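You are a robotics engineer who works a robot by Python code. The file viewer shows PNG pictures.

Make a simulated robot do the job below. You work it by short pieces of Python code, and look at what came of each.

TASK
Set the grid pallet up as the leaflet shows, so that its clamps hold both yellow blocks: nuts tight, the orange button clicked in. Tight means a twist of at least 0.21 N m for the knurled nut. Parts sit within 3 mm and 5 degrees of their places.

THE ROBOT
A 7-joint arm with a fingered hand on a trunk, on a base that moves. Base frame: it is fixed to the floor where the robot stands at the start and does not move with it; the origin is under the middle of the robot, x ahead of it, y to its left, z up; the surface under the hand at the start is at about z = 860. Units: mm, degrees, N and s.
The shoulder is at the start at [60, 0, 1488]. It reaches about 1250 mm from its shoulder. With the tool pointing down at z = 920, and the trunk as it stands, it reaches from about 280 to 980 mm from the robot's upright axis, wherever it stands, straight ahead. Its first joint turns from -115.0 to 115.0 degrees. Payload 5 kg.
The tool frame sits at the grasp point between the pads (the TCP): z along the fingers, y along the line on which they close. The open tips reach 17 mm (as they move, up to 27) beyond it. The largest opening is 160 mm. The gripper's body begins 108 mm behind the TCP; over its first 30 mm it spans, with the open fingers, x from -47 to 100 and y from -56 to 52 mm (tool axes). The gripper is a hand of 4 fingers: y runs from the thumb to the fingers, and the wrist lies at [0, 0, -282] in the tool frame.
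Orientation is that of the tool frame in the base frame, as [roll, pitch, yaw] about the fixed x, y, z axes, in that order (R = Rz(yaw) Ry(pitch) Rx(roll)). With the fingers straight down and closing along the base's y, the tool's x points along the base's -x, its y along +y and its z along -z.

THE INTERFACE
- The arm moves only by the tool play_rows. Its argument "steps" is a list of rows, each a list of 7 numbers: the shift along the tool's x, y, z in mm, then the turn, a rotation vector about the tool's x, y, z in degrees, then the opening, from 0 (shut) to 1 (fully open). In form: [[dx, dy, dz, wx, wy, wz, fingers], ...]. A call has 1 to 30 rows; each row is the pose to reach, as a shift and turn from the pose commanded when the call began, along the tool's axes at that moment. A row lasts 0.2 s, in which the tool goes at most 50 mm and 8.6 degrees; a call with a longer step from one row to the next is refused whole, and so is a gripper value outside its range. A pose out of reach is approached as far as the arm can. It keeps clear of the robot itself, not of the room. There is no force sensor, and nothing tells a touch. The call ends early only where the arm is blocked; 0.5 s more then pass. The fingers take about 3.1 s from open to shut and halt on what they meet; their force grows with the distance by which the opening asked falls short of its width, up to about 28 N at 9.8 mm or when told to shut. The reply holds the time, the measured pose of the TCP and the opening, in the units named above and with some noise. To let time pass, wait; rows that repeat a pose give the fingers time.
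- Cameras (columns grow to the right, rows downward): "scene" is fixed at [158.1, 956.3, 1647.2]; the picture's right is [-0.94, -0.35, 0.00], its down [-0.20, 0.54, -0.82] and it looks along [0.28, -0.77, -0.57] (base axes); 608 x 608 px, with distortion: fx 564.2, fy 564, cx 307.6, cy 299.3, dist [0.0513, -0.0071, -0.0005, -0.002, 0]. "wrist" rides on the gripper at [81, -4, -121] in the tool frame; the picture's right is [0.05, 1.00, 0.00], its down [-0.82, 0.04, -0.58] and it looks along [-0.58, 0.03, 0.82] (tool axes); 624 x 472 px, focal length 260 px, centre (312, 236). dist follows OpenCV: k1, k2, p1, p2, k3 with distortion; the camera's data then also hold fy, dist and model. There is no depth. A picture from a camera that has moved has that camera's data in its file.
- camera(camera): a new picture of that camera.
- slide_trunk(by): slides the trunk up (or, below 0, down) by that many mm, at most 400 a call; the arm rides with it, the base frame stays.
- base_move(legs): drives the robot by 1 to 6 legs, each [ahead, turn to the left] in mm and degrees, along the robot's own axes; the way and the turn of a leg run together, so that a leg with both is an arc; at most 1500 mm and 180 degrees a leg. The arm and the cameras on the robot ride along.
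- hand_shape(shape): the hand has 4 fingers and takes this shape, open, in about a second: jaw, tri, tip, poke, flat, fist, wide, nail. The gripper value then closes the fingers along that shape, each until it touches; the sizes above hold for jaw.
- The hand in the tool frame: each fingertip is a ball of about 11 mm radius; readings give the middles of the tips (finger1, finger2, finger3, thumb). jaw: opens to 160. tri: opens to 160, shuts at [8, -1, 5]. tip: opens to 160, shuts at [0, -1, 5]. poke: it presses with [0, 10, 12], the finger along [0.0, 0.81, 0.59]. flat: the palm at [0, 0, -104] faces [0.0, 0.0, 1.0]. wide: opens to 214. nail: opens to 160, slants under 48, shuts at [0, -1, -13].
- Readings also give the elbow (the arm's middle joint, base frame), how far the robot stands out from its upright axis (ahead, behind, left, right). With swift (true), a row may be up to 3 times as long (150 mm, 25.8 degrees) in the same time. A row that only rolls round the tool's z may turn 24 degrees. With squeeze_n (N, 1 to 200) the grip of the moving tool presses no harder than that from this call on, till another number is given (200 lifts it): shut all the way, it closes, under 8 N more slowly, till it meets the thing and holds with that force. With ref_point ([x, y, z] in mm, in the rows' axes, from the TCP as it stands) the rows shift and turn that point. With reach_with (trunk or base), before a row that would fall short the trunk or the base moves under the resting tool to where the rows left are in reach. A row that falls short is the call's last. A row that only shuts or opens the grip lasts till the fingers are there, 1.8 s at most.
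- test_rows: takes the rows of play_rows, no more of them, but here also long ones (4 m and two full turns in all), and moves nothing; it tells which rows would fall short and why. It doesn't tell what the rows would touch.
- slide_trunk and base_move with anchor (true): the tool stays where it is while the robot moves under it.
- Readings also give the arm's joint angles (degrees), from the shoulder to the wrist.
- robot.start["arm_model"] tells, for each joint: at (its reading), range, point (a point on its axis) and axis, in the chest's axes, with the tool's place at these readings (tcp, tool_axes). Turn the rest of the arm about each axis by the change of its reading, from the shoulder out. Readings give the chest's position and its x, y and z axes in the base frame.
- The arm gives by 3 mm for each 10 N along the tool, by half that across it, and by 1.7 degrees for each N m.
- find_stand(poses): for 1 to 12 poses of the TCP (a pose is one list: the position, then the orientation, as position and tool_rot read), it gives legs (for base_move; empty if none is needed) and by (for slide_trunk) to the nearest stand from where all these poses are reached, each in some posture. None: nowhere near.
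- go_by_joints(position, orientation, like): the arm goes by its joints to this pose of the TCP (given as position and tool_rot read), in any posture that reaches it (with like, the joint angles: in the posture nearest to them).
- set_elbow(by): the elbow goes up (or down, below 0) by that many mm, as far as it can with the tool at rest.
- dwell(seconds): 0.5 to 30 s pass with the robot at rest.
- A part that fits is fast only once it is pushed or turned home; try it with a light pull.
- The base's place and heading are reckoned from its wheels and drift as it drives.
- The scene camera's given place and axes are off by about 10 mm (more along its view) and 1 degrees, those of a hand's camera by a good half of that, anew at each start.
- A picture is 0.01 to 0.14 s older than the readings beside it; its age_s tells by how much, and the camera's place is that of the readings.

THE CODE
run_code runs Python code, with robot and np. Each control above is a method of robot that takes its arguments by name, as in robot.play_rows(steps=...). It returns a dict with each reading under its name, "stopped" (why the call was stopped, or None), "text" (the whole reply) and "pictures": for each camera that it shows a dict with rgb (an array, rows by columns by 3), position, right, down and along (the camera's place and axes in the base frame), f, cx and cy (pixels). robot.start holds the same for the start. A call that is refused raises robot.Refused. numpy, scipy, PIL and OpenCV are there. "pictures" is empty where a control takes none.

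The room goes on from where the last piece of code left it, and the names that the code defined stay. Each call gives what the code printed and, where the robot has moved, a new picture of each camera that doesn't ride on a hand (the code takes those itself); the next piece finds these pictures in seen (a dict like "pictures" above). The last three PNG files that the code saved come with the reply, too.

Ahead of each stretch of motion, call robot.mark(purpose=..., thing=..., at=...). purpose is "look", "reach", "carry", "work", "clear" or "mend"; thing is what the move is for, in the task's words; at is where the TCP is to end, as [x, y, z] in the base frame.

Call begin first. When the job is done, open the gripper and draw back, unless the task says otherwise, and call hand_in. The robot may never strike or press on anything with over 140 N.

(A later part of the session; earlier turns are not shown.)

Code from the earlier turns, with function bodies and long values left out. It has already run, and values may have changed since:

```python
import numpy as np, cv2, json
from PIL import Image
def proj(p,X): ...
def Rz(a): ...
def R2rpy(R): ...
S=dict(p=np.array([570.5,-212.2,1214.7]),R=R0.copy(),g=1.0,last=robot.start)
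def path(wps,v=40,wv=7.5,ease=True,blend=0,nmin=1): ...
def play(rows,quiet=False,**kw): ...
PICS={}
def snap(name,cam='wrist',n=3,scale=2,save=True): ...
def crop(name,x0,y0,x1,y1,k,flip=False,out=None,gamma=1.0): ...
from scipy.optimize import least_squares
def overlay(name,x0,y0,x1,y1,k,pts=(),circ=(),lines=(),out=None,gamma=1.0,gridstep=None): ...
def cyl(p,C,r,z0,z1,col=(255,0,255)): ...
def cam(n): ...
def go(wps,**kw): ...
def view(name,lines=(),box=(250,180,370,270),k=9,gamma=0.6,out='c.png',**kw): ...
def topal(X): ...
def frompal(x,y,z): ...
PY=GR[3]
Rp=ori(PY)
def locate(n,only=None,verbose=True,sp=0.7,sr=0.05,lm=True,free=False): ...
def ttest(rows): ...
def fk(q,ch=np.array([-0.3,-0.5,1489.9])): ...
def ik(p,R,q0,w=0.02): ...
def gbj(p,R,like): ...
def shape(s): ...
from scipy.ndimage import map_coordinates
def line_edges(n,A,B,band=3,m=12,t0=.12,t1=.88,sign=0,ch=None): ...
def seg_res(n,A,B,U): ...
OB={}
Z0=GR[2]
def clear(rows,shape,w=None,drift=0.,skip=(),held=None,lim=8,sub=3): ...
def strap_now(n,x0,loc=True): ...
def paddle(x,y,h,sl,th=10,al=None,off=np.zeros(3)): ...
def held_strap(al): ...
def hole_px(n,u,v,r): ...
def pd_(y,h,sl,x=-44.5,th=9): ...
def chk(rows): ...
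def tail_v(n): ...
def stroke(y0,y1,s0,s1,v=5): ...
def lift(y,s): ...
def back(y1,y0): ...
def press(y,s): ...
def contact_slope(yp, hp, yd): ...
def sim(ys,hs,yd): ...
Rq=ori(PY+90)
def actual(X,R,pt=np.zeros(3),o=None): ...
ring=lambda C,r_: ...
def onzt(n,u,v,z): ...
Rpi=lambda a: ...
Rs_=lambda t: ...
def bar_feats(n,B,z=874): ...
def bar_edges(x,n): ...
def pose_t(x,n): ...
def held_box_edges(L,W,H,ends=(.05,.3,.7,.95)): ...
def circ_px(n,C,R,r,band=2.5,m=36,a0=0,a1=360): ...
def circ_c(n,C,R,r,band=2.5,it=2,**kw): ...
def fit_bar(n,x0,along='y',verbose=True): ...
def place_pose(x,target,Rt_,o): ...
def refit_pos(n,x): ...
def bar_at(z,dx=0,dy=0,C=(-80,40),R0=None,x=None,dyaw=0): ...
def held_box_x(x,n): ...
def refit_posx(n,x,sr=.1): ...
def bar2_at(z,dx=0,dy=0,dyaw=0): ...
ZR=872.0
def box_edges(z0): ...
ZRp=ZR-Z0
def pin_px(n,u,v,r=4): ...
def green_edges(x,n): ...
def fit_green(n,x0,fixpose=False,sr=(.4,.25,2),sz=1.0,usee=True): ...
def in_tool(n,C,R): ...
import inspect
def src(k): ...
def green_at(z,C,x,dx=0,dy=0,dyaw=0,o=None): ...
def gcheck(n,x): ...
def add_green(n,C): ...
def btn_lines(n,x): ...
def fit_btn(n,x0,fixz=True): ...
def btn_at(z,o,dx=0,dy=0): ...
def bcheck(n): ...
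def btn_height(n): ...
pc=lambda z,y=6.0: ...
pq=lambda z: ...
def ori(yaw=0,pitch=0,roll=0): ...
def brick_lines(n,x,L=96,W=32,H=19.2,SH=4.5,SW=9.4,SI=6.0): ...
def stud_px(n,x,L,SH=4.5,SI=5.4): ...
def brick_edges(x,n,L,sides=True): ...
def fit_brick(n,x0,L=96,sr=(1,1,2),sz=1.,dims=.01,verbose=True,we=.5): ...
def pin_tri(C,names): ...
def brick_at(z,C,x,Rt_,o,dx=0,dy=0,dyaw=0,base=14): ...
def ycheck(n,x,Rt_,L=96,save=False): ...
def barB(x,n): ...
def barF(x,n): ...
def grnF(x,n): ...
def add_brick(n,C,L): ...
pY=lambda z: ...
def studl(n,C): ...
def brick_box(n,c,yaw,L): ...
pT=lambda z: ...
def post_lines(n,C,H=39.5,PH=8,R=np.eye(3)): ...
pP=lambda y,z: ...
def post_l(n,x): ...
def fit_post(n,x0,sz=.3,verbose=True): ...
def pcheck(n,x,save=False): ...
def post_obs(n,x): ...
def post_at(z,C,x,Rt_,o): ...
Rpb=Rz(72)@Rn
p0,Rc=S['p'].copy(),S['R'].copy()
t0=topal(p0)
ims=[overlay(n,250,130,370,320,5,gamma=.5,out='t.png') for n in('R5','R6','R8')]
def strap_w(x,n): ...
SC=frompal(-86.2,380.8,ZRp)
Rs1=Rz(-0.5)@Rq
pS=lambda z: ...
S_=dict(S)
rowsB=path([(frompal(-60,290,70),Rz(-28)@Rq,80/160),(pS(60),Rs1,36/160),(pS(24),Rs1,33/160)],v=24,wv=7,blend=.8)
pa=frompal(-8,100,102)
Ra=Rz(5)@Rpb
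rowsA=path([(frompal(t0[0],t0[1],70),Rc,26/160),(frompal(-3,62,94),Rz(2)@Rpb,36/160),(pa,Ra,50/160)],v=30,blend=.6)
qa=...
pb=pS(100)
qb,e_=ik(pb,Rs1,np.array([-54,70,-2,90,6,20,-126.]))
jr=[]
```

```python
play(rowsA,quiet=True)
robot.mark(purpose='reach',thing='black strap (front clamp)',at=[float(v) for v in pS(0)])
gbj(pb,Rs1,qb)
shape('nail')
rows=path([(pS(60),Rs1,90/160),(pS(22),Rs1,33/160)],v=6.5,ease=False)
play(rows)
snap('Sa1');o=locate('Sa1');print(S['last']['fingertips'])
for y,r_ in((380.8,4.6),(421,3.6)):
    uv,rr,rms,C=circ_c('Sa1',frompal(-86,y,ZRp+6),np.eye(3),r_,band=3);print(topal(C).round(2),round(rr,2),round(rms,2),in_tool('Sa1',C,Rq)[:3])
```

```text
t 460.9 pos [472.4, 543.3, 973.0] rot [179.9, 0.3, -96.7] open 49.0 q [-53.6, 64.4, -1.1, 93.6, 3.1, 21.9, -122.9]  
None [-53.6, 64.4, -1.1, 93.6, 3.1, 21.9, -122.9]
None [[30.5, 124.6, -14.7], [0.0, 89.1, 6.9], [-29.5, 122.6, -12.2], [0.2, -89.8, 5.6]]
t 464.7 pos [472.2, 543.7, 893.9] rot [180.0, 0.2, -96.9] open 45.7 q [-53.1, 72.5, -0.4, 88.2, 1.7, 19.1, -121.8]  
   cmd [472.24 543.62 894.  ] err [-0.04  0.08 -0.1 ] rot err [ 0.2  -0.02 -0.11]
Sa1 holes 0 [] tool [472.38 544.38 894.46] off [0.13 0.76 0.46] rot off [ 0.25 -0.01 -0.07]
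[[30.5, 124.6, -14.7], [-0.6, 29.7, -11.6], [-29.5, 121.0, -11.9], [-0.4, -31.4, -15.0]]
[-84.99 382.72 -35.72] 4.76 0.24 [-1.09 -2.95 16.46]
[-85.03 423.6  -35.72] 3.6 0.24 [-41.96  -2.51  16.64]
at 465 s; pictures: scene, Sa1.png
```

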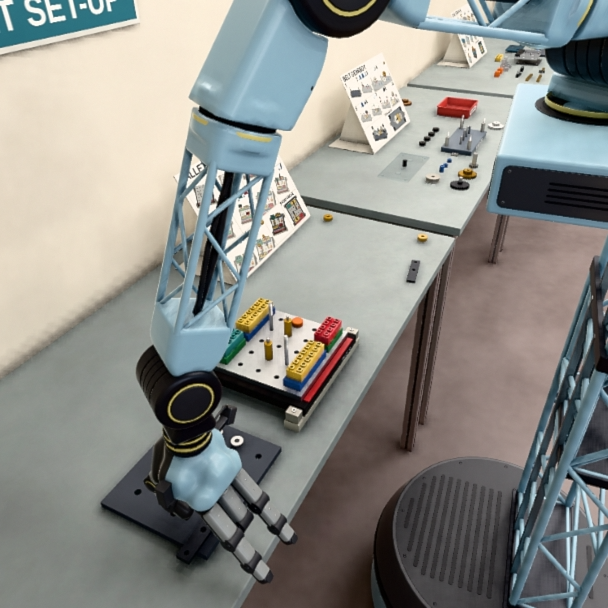

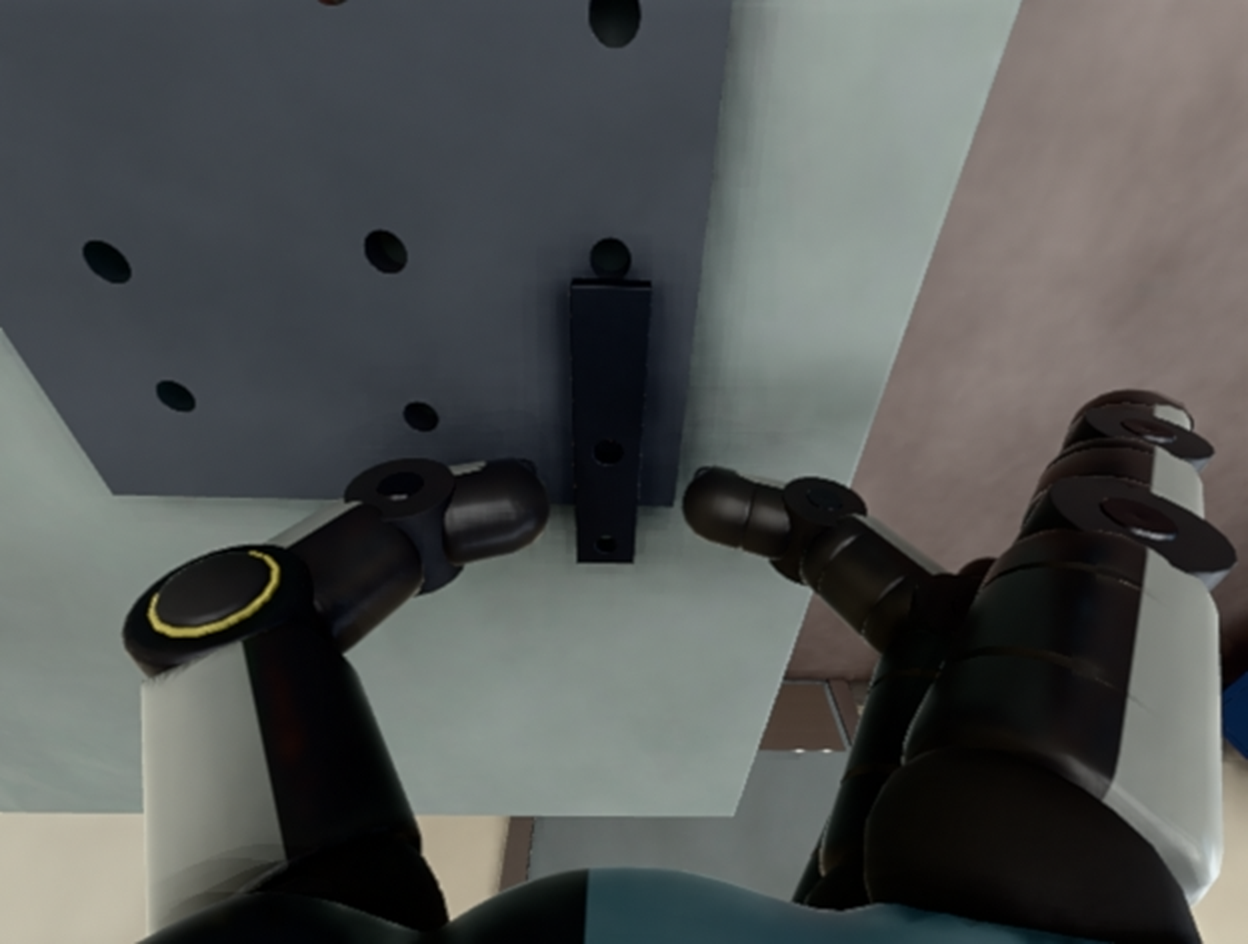

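```python
def strap_E(x,n,hid=True):
    o_,R=pose_t(x,n);Ln,Lt,W=x[6:9];P_=lambda a,b,z=0:o_+R@[a,b*W/2,z]
    E=[(P_(Ln,s),P_(14,s),.04,1) for s in(-1,1)]+[(P_(-30,s),P_(-Lt,s),0,.92) for s in(-1,1)]
    return E+[(P_(-Lt,1),P_(-Lt,-1),.12,.88),(P_(Ln,1,6),P_(Ln,-1,6),.12,.88)]
def fit_strapm(n,x0,sr=(2,2,2),sz=1.,dims=.01,verbose=True,holes=(0,1),band=2.5,skip=()):
    "x: top centre of the middle hole, rotvec, nose, tail, width, end hole distance"
    x0=np.array(x0,float);x=x0.copy();p=cam(n)
    for it in range(3):
        obs=[(j,line_edges(n,*e[:2],band if it==0 else 1.4,t0=e[2],t1=e[3])) for j,e in enumerate(strap_E(x,n)) if j not in skip];obs=[o for o in obs if len(o[1])]
        o_,R=pose_t(x,n);H=[]
        for k in holes:
            try:
                uv,rr,rms,C=circ_c(n,o_+R@[-x[9]*k,0,0],R,(4.7,3.7)[k],band=2.0)
                if rms<.35 and abs(rr-(4.7,3.7)[k])<.6: H.append((k,uv))
            except Exception: pass
        sg=np.r_[3,3,sz,sr,[dims]*4]
        def f(x_):
            EE=strap_E(x_,n);o_,R=pose_t(x_,n)
            return np.concatenate([seg_res(n,EE[j][0],EE[j][1],V)/.4 for j,V in obs]+[(proj(p,o_+R@[-x_[9]*k,0,0])[0]-uv)/.15 for k,uv in H]+[(x_-x0)/sg])
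        o=least_squares(f,x,loss='soft_l1');x=o.x
    if verbose: print(n,x.round(2),'holes',[(k,(uv-proj(p,pose_t(x,n)[0]+pose_t(x,n)[1]@[-x[9]*k,0,0])[0]).round(2).tolist()) for k,uv in H],'edges',[(j,round(float(np.mean(seg_res(n,*strap_E(x,n)[j][:2],V))),2)) for j,V in obs])
    return x
def strap_l(n,x):
    o_,R=pose_t(x,n);p=cam(n);Ln,Lt,W=x[6:9];t=np.linspace(0,6.3,40)
    L=[(proj(p,[o_+R@[a,b*W/2,0] for a,b in((Ln,1),(Ln,-1),(-Lt,-1),(-Lt,1),(Ln,1))]),(255,0,255)),(proj(p,[o_+R@[Ln,b*W/2,6] for b in(1,-1)]),(0,255,255))]
    return L+[(proj(p,o_+np.c_[a+r_*np.cos(t),r_*np.sin(t),0*t]@R.T),(0,255,0)) for a,r_ in((0,4.6),(-x[9],3.7))]
xs=np.r_[-1.1,-2.95,16.3,0,0,-0.5,51.8,50.5,22,40.1]
xs1=fit_strapm('Sa1',xs,sr=(.2,.2,2),sz=1)
xs1b=fit_strapm('Sa1',xs,sr=(.2,.2,2),sz=.3,dims=1)
for n,z in(('R5',-2.5),('R6',-1.5),('R8',-1.5)): fit_strapm(n,np.r_[0,-2.5,z,0,0,0,xs[6:]],sr=(.3,.3,2) if n=='R5' else (2,2,2),sz=2)
view('Sa1',strap_l('Sa1',xs1),box=(260,125,350,295),k=8,gamma=.4)
```

```text
Sa1 [-2.32 -3.37 18.    0.02  0.15 -0.66 51.8  50.5  22.   40.1 ] holes [(0, [0.64, -0.27]), (1, [0.49, 0.91])] edges [(0, 0.22), (1, -0.18), (2, -0.08), (3, 0.19), (4, 0.06), (5, -0.06)]
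Sa1 [-1.05 -3.37 16.32  0.02  0.15 -0.66 50.96 50.05 21.78 40.72] holes [(0, [0.63, -0.01]), (1, [0.49, 0.01])] edges [(0, 0.19), (1, -0.14), (2, -0.1), (3, 0.22), (4, 0.01), (5, -0.01)]
R5 [ 0.1  -1.92 -3.79  0.   -1.25  0.54 51.8  50.5  22.   40.1 ] holes [(0, [-0.58, 3.17]), (1, [-0.48, 1.2])] edges [(0, -0.2), (1, 0.36), (2, -0.4), (3, 0.24), (4, 0.04), (5, 0.35)]
R6 [-0.66 -2.61 -0.69  0.19  1.7   0.09 51.8  50.5  22.   40.1 ] holes [] edges [(0, -0.08), (1, 0.09), (2, 0.44), (3, -0.46), (4, 0.44), (5, -0.04)]
R8 [-0.59 -2.59 -3.48  9.61 -2.28  0.34 51.8  50.5  22.   40.1 ] holes [(0, [-0.44, 0.17])] edges [(0, -0.0), (1, -0.01), (2, -0.39), (3, 0.18), (4, 0.1), (5, 0.1)]
at 465 s; pictures: c.png
```

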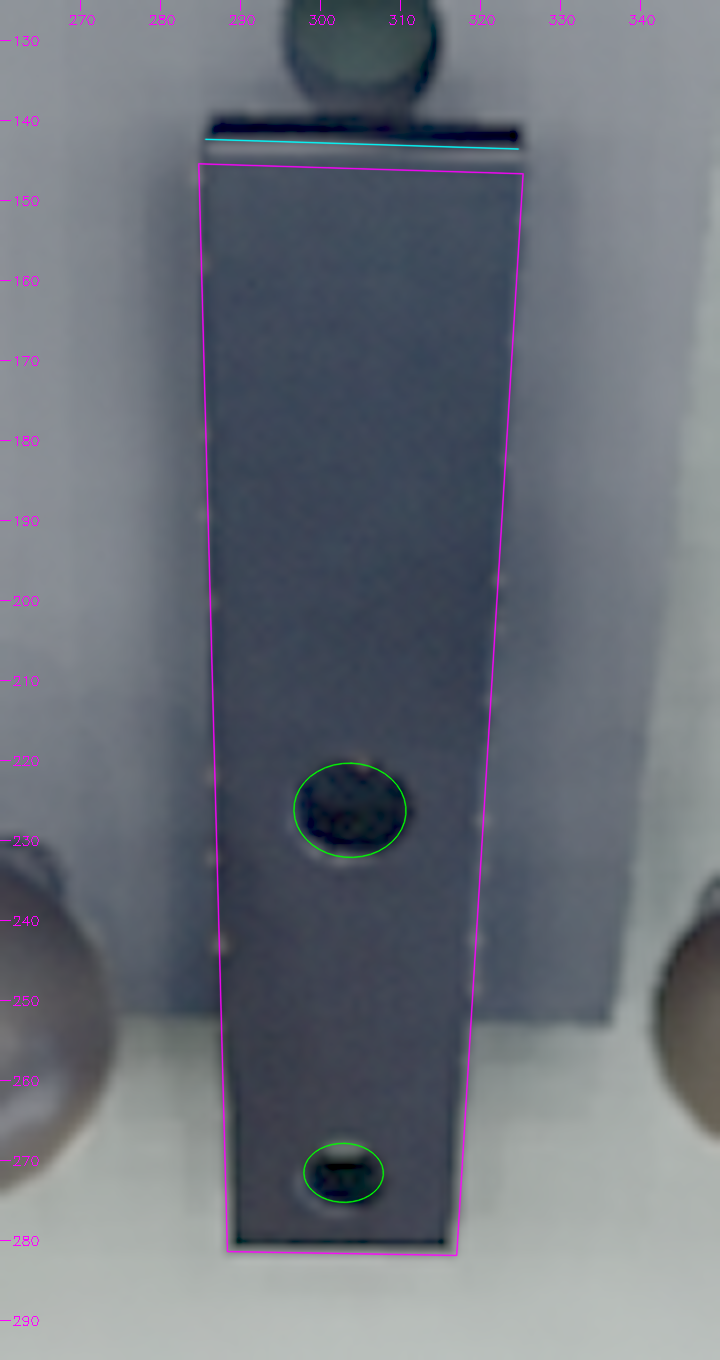

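```python
Rs1=S['R']@Rz(-0.6)
pg=S['p']+S['R']@[-1.1,-1.1,0];pg[2]=ZR-0.5
go([(pg+[0,0,5],Rs1,29/160),(pg,Rs1,29/160)],v=7)
snap('Sa2',save=False);print(S['last']['fingertips'])
r=play([(pg,Rs1,0)],squeeze_n=7);print(r['fingertips'])
snap('Sa3',save=False)
xs=np.r_[0,-2.3,-5.5,0,0,0,51.8,50.5,22,40.1]
ims=[overlay(n,250,130,370,320,6,gamma=.4,lines=strap_l(n,xs),out='t.png') for n in('Sa2','Sa3')]
Image.fromarray(np.hstack(ims)).save('c.png')
```

```text
t 466.3 pos [473.4, 545.2, 871.1] rot [179.9, 0.0, -96.4] open 28.4 q [-52.8, 75.0, -0.2, 86.2, 1.0, 18.8, -121.8]  
   cmd [473.46 544.58 871.5 ] err [-0.06  0.62 -0.4 ] rot err [ 0.01  0.1  -0.21]
[[29.5, 122.6, -12.2], [0.1, 24.5, -12.5], [-30.2, 123.6, -13.1], [0.7, -28.5, -13.3]]
t 467.4 pos [473.3, 545.4, 870.6] rot [179.8, 0.2, -96.2] open 17.7 q [-52.9, 75.0, -0.2, 86.1, 1.0, 18.7, -121.8]  
   cmd [473.46 544.58 871.5 ] err [-0.16  0.82 -0.9 ] rot err [ 0.22  0.18 -0.01]
[[30.0, 120.4, -11.0], [0.2, 17.1, -12.8], [-29.6, 120.1, -10.0], [0.3, -22.7, -15.3]]
at 467 s; pictures: scene, t.png, c.png
```

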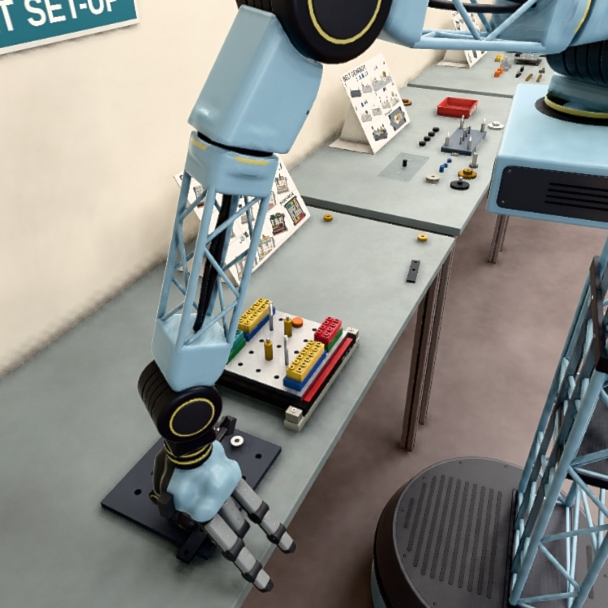

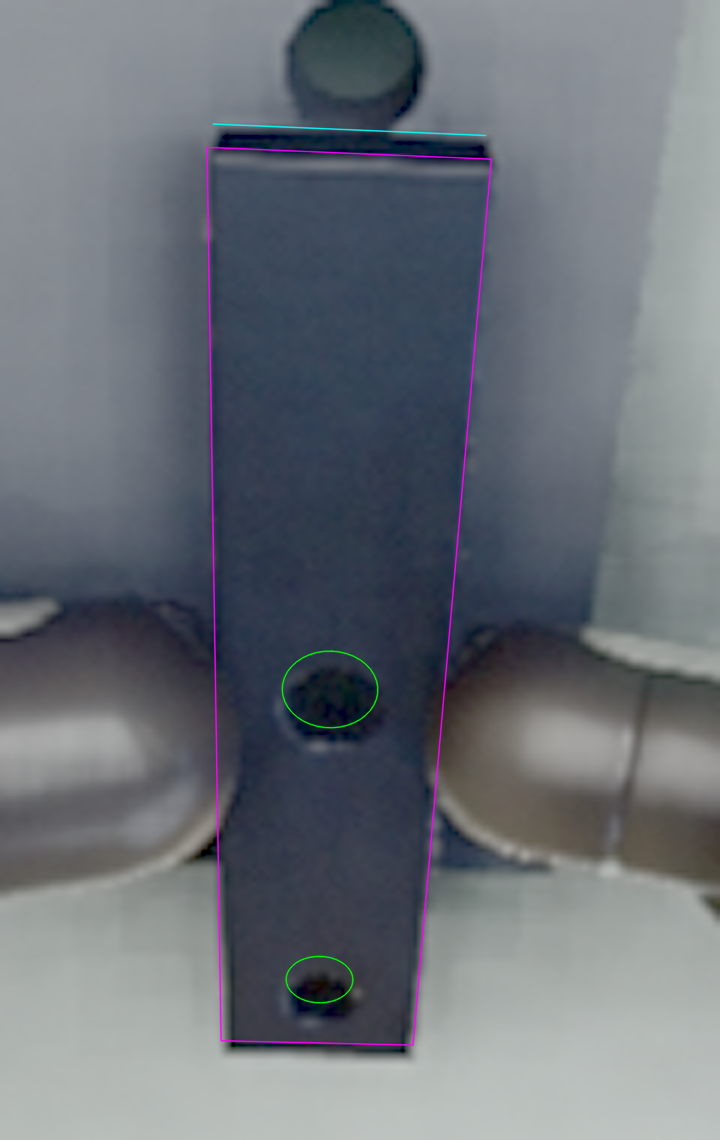

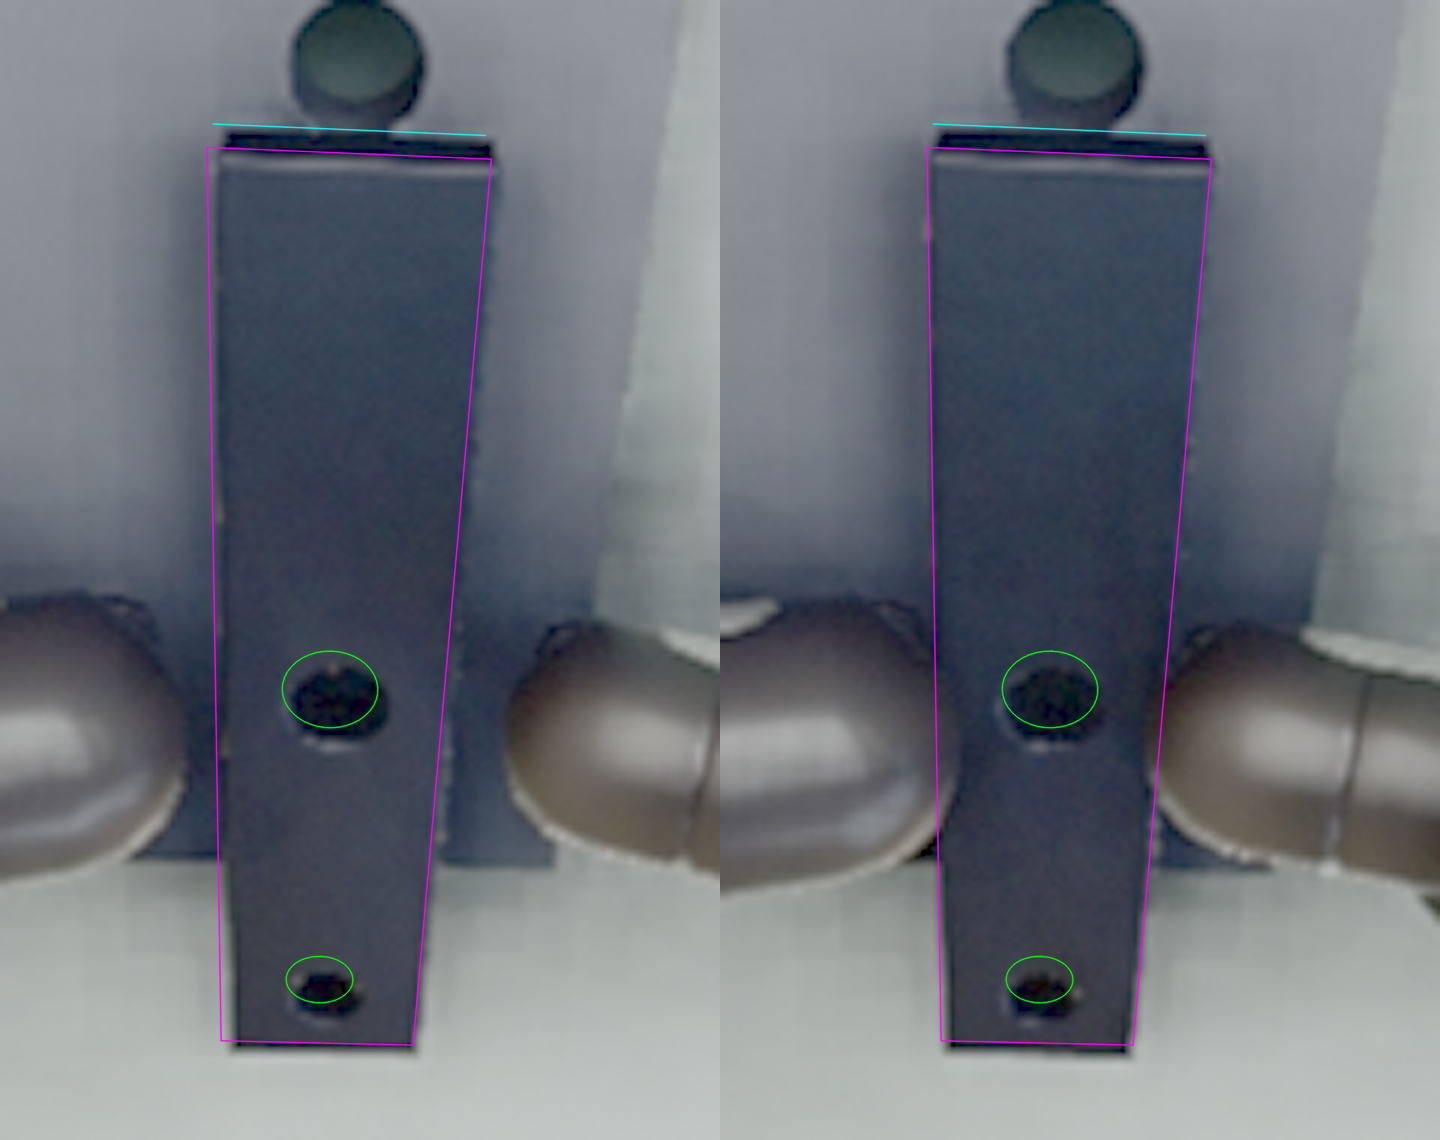

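```python
robot.mark(purpose='carry',thing='black strap (front clamp)',at=[float(v) for v in frompal(-40,42,44)])
r=play([(pg+[0,0,8],Rs1,0),(pg+[0,0,16],Rs1,0),(pg+[0,0,24],Rs1,0)]);print(r['fingertips'])
snap('Sa4',save=False)
xs=np.r_[-1,-2.3,-2,0,0,0,52.2,50.1,22,40.1]
xs4=fit_strapm('Sa4',xs,sr=(1,2,2),sz=2,skip=(5,))
ims=[overlay(n,250,130,370,320,6,gamma=.4,lines=strap_l(n,xs4) if i else [],out='t.png') for i,n in enumerate(('Sa4','Sa4'))]
Image.fromarray(np.hstack(ims)).save('c.png')
```

```text
t 468.5 pos [473.3, 546.3, 895.3] rot [179.8, 0.3, -96.2] open 12.5 q [-52.8, 72.5, 0.0, 88.1, 0.6, 19.3, -121.4]  
   cmd [473.46 544.58 895.5 ] err [-0.16  1.72 -0.2 ] rot err [ 0.32  0.17 -0.01]
[[29.6, 102.2, 1.1], [0.1, 15.8, -11.3], [-30.0, 102.8, 1.5], [0.2, -20.2, -14.1]]
Sa4 [ 3.26 -1.81  2.12 -0.1  -7.87  0.16 52.2  50.1  22.   40.1 ] holes [] edges [(0, 0.1), (1, 0.08), (2, 0.01), (3, -0.04), (4, 0.11)]
at 468 s; pictures: scene, t.png, c.png
```

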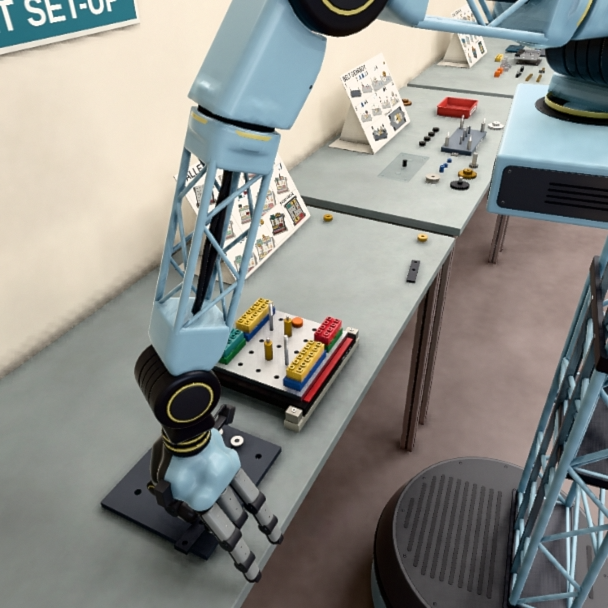

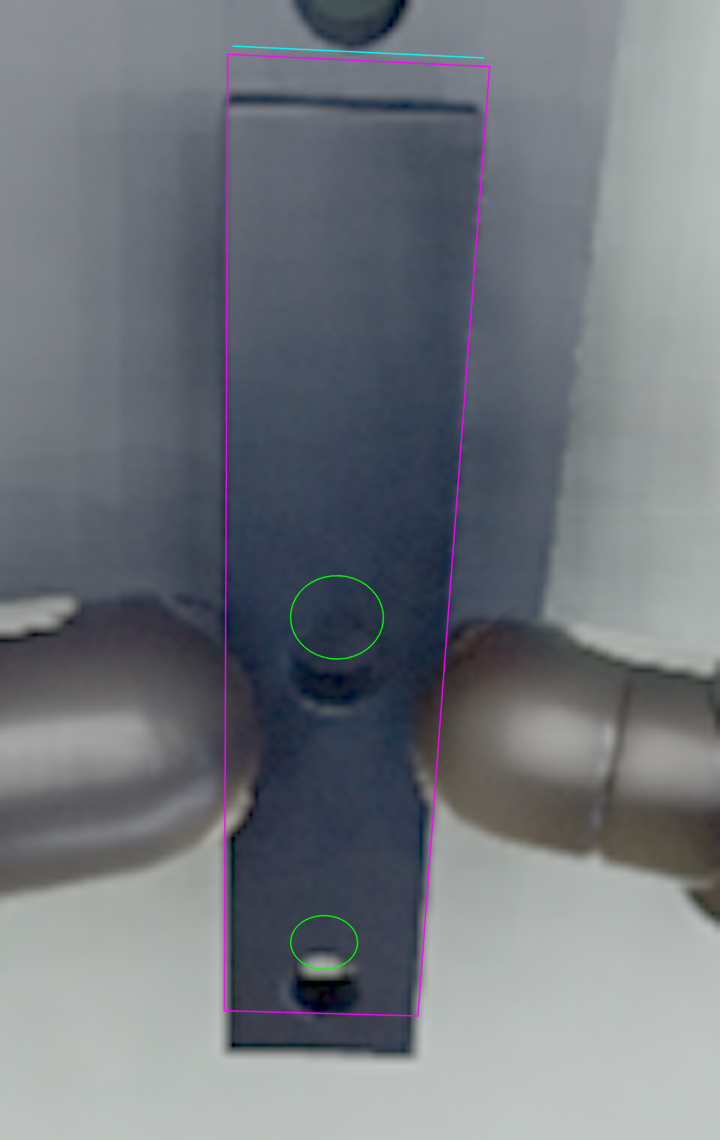

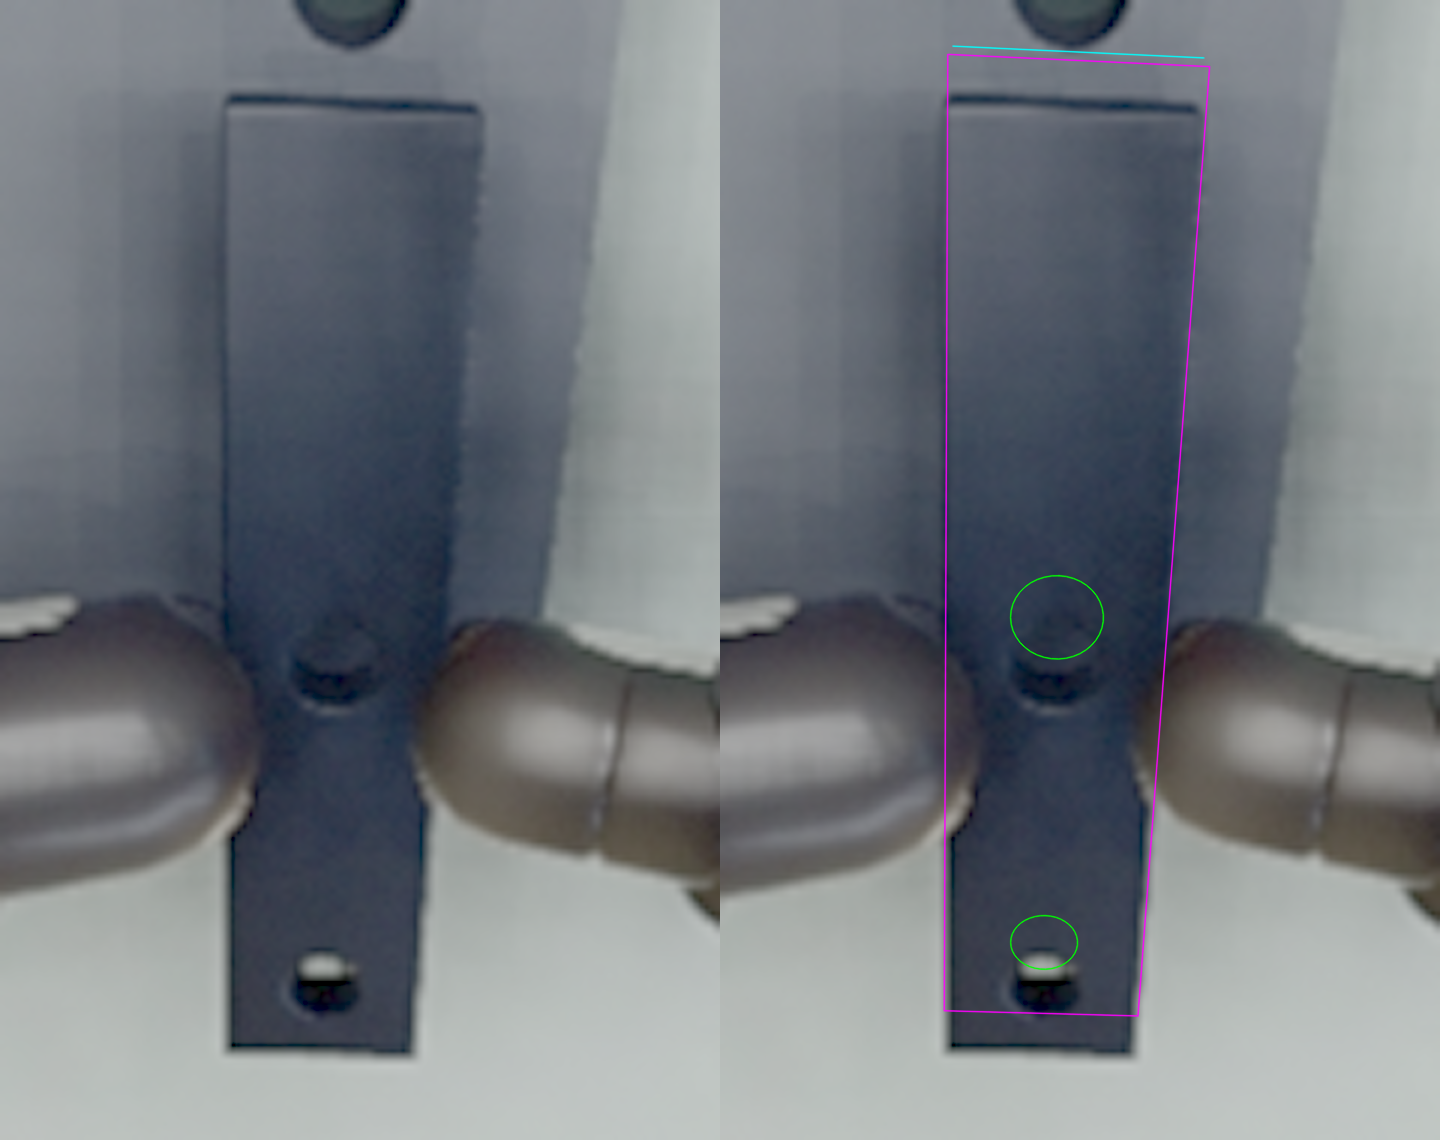

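```python
def strap_manual(n,x0,vnose,vhole,vend,vtail,uc=None):
    p=cam(n)
    def f(q):
        x=np.array(x0,float);x[[0,2,4]]=q;o_,R=pose_t(x,n)
        V=proj(p,[o_+R@[x[6],0,6],o_+R@[-4.7,0,0],o_+R@[-x[9]-3.7,0,0],o_+R@[-x[7],0,0]])[:,1]
        return np.r_[(V-[vnose,vhole,vend,vtail])/[.3,.4,.5,.3],(q[0]-x0[0])/1.0]
    o=least_squares(f,[x0[0],x0[2],x0[4]]);x=np.array(x0,float);x[[0,2,4]]=o.x;print(x.round(2),o.fun.round(1));return x
xa=strap_manual('Sa3',np.r_[-1,-2.3,-5.5,0,0,0,xs[6:]],152.2,253.8,300.3,305.4)
xb_=strap_manual('Sa4',np.r_[xa[0],-1.9,-2,0,0,0,xs[6:]],146.1,247.8,299.3,305.4)
xs4=fit_strapm('Sa4',xb_,sr=(1,1,2),sz=1,band=1.5,holes=())
view('Sa4',strap_l('Sa4',xs4),box=(260,130,350,315),k=8,gamma=.4)
```

```text
[-0.01 -2.3  -7.68  0.    0.24  0.   52.2  50.1  22.   40.1 ] [ 0.3 -0.2 -1.7  1.   1. ]
[ 0.7  -1.9  -2.4   0.   -6.77  0.   52.2  50.1  22.   40.1 ] [ 0.2  0.1 -1.6  0.9  0.7]
Sa4 [-0.11 -1.84  0.39 -0.31 -9.84  0.16 52.2  50.1  22.   40.1 ] holes [] edges [(0, 0.11), (1, 0.05), (2, -0.33), (3, 0.28), (4, -0.06), (5, 0.04)]
at 468 s; pictures: c.png
```

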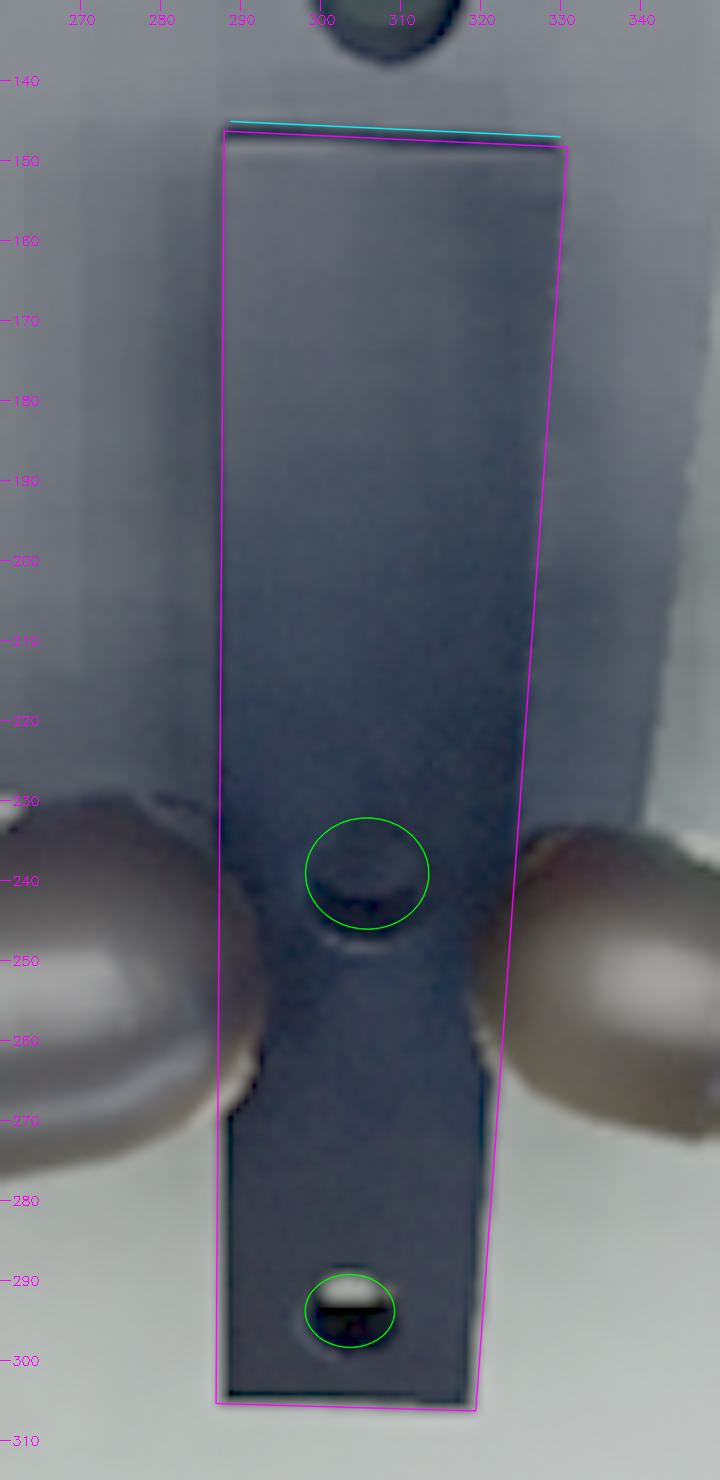

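```python
OB.pop('strap1')
xs=xb_.copy();xs[1]=-1.85
def strap_at(z,C,x,Rt_,o,dx=0,dy=0,dyaw=0):
    "the strap's underside at z over the plate"
    return place_pose(x,frompal(C[0]+dx,C[1]+dy,z+6),Rz(dyaw)@Rt_,np.array(o))
pH,RH=strap_at(79,(-40,40),xs,Rp,[0,0.3,-0.4]);tp_=topal(pH);print(tp_,R2rpy(RH))
Rm=lambda a:Rz(a)@RH
rows=path([(pg+[0,0,60],Rs1,0),(frompal(-72,270,75),Rm(62),0),(frompal(-48,110,98),Rm(10),0),(frompal(tp_[0],tp_[1]+8,96),RH,0),(pH,RH,0)],v=24,wv=6,blend=1.0)
helds=np.array([pose for pose in [[a,b-2,4+a*.12] for a in np.linspace(-50,52,11) for b in(-11,0,11)]],float)
clear(rows,'nail',w=13,drift=1,held=helds,lim=16);clear([(pH,RH,0),(pH-[0,0,40],RH,0)],'nail',w=13,drift=1,lim=16,sub=10);print(len(rows),ttest(rows))
```

```text
[-39.55  41.55  82.93] [-180.     -6.77  173.71]
clear: stud1-held 10.5@19
clear: stud1-th0 1.9@1, stud1-f20 4.3@1
20 every row is in reach
at 468 s; pictures: scene
```

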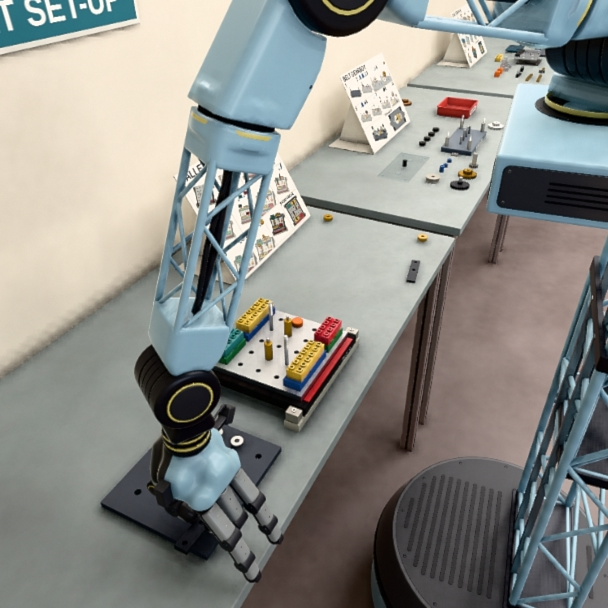

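```python
r=play(rows);print(r['fingertips'])
snap('Sa5');o=locate('Sa5');snap('sSa5','scene',n=4,save=False)
ims=[overlay('Sa5',250,130,370,320,6,gamma=.5,lines=l_,out='t.png') for l_ in([],strap_l('Sa5',xs)+cyl(cam('Sa5'),frompal(-40,40,0),4,Z0,Z0+68.5))]
Image.fromarray(np.hstack(ims)).save('c.png')
crop('sSa5',240,290,340,390,10,out='t.png')
```

```text
t 472.9 pos [483.4, 202.3, 997.1] rot [-179.9, -6.9, 173.8] open 12.4 q [-25.7, 55.4, -2.5, 122.3, 34.1, 10.1, -93.6]  
   cmd [483.2  201.09 996.65] err [0.2  1.21 0.45] rot err [-0.08  0.14  0.11]
[[30.5, 94.6, 4.1], [0.1, 15.8, -11.3], [-30.2, 95.5, 3.5], [0.2, -20.2, -14.1]]
Sa5 holes 4 [] tool [483.34 201.87 996.9 ] off [0.14 0.78 0.25] rot off [0.03 0.08 0.12]
at 473 s; pictures: scene, Sa5.png, c.png, t.png
```

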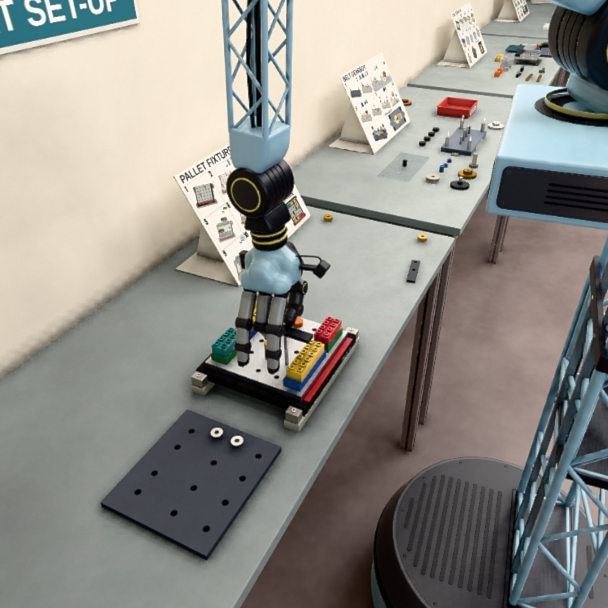

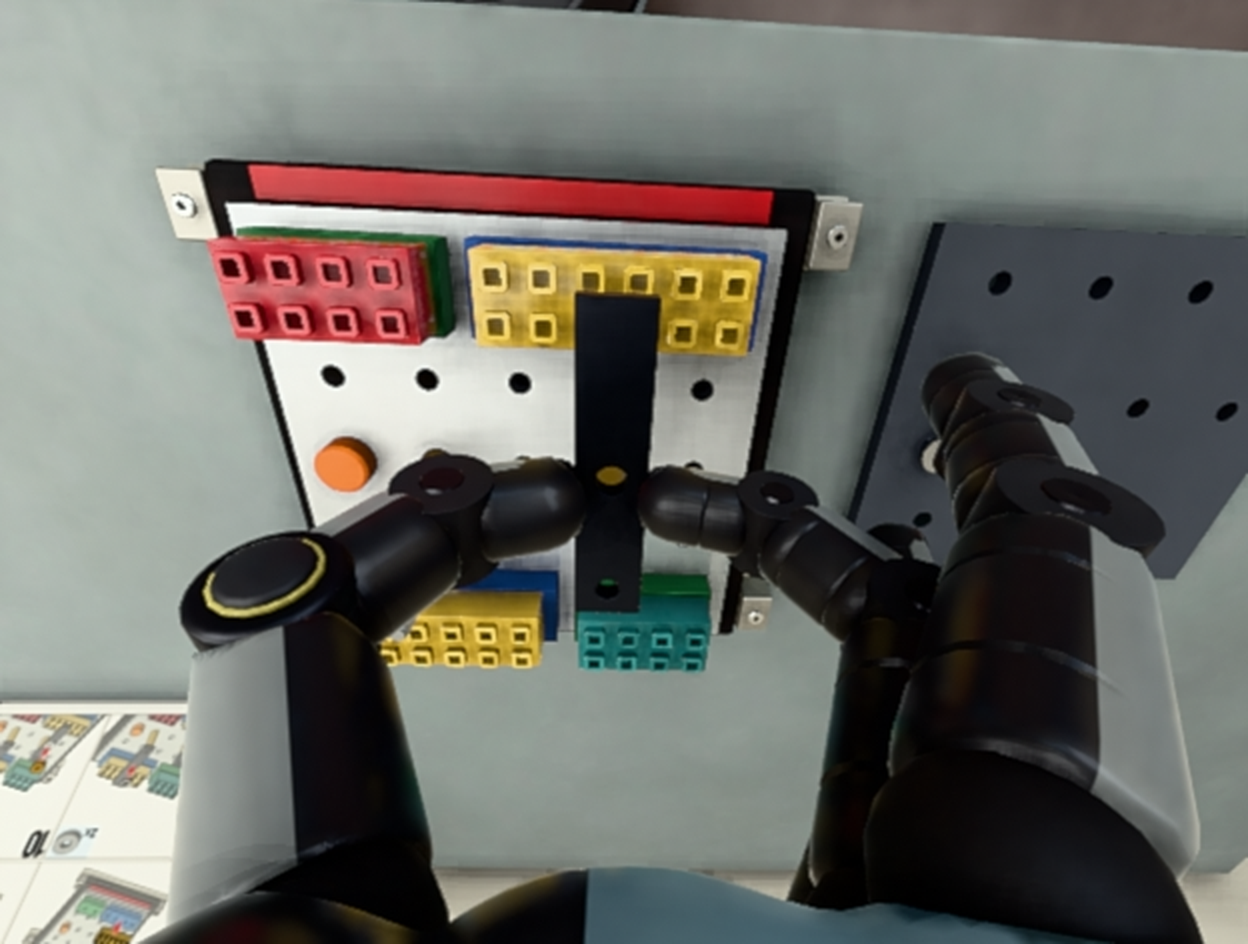

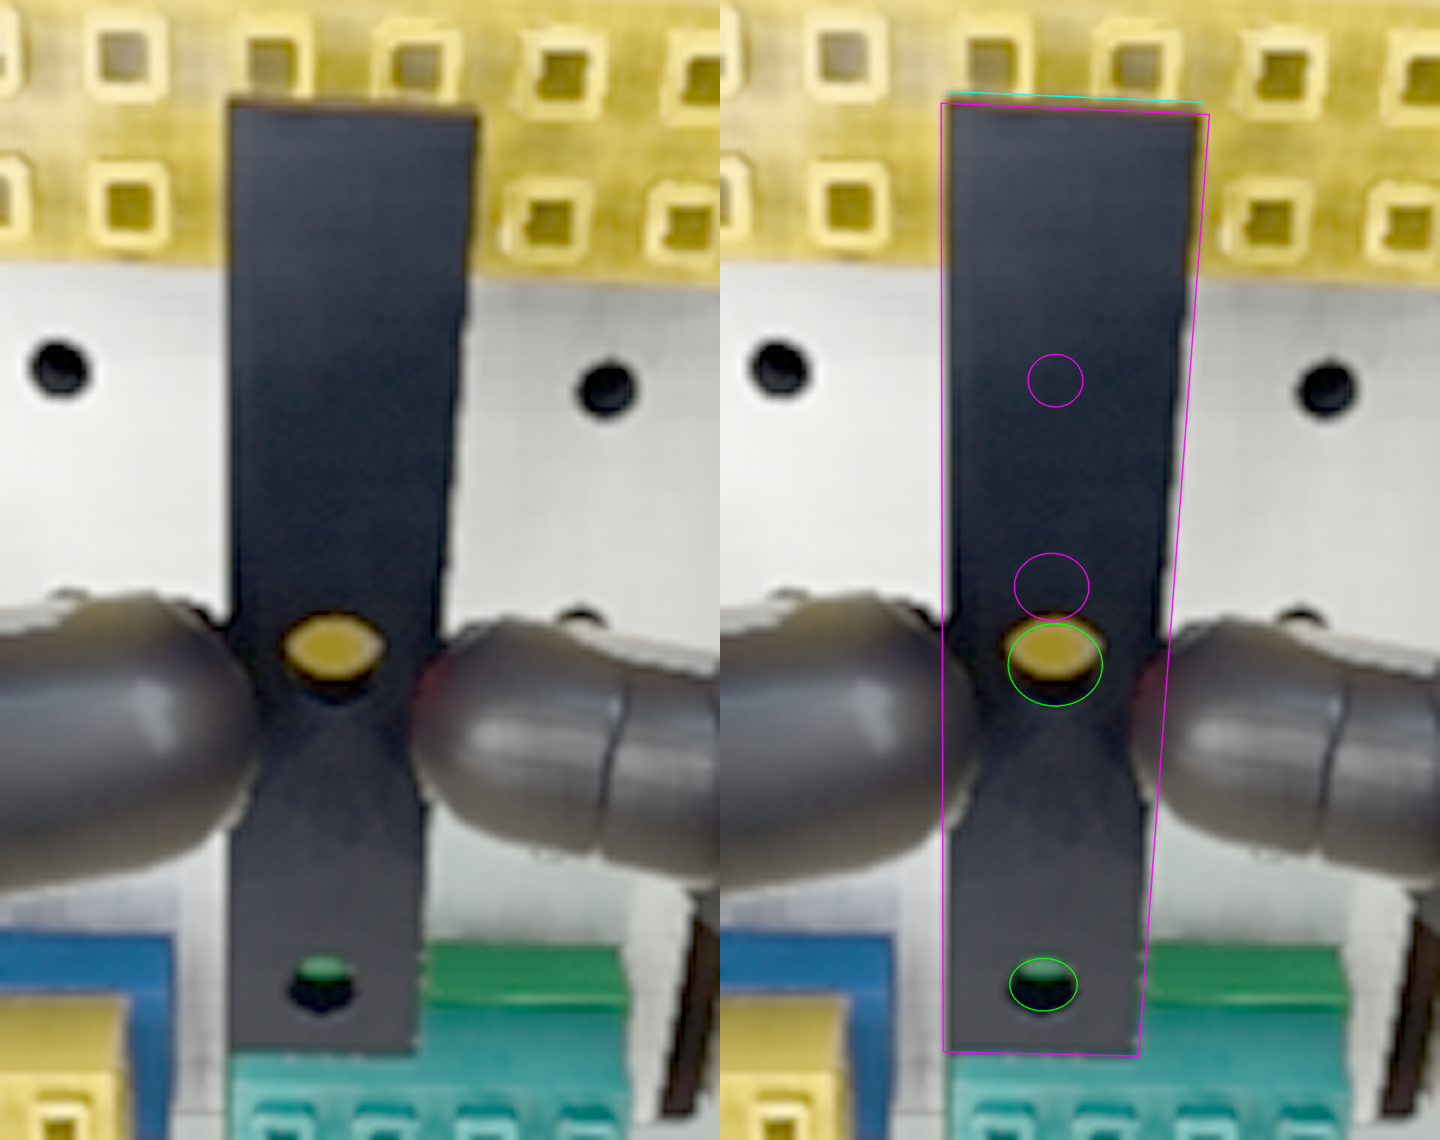

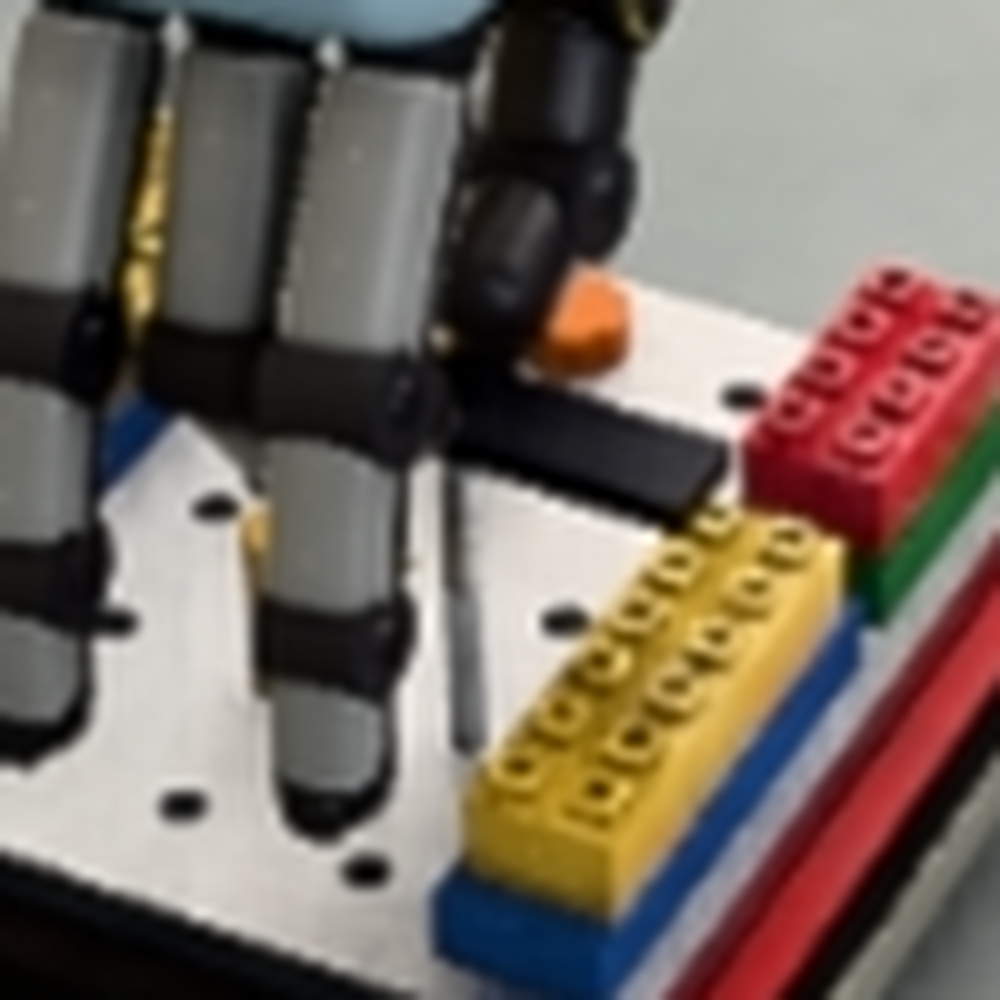

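```python
def vprof(n,x,a0,a1,off=(-.8,0,.8),b=0):
    o_,R=pose_t(x,n);p=cam(n);a=np.arange(a0,a1,.05);im=PICS[n]['avg'].mean(2)**.6
    pr=np.mean([map_coordinates(im,proj(p,o_+np.c_[a,0*a+b+k,0*a]@R.T)[:,::-1].T-.5,order=1) for k in off],0);g=pr[8:]-pr[:-8];i=np.argmax(np.abs(g));return round(float(a[i+4]),2),round(float(g[i]),2)
for n in('Sa4','Sa5'): print(n,[vprof(n,xs,*ab) for ab in((3,7),(-6.5,-3.8),(-38,-34.5),(-46,-42.5),(-52,-48),(50,56))])
x_=fit_strapm('Sa5',xs,sr=(.01,.01,2),sz=.01,band=1.6,holes=(),skip=(4,5));xs[[1,5]]=x_[[1,5]]
xs[0]=1.0
og=[0.05,0.5,-0.1]
go([strap_at(71.8,(-40,40),xs,Rp,og)+(0,)],v=3.5)
def scheck(n,x,Rt_,C0):
    snap(n,save=False);o=locate(n);x_=fit_strapm(n,x,sr=(.01,.01,2),sz=.01,band=1.6,holes=(),skip=(4,5));x_[0]=x[0]
    C,R=pose_t(x_,n);print('middle hole',topal(C+R@[0,0,6]).round(2),'end hole',topal(C+R@[-40.1,0,6]).round(2),[vprof(n,x_,*ab)[0] for ab in((3,7),(-6.5,-3.8),(-52,-48),(50,56))],S['last']['opening']);return x_,o
xs6,o=scheck('Sa6',xs,Rp,(-40,40))
```

```text
Sa4 [(5.8, 0.18), (-4.75, -1.45), (-36.4, -2.42), (-44.05, -0.86), (-49.3, -2.93), (53.2, 2.96)]
Sa5 [(5.15, -3.52), (-4.7, -1.23), (-36.45, -1.49), (-44.05, -1.62), (-50.2, -1.59), (52.25, 2.54)]
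Sa5 [-22.23  -1.98  -2.4    0.    -6.77   0.07  52.2   50.1   22.    40.1 ] holes [] edges [(0, -0.23), (1, 0.24), (2, -0.18), (3, -0.01)]
t 473.9 pos [484.3, 201.7, 990.0] rot [-179.9, -6.9, 173.8] open 12.4 q [-25.3, 56.3, -2.1, 121.8, 34.0, 9.5, -93.6]  
   cmd [483.46 200.98 989.11] err [0.84 0.72 0.89] rot err [-0.09  0.14  0.04]
Sa6 holes 4 [] tool [483.38 201.41 989.29] off [-0.08  0.43  0.18] rot off [-0.05  0.05  0.02]
Sa6 [-22.46  -1.97  -2.4    0.    -6.77   0.06  52.2   50.1   22.    40.1 ] holes [] edges [(0, -0.19), (1, 0.19), (2, 0.01), (3, -0.03)]
middle hole [-40.12  39.92  72.08] end hole [-0.02 39.94 72.05] [3.55, -5.0, -50.5, 51.95] 12.4
at 474 s; pictures: scene
```

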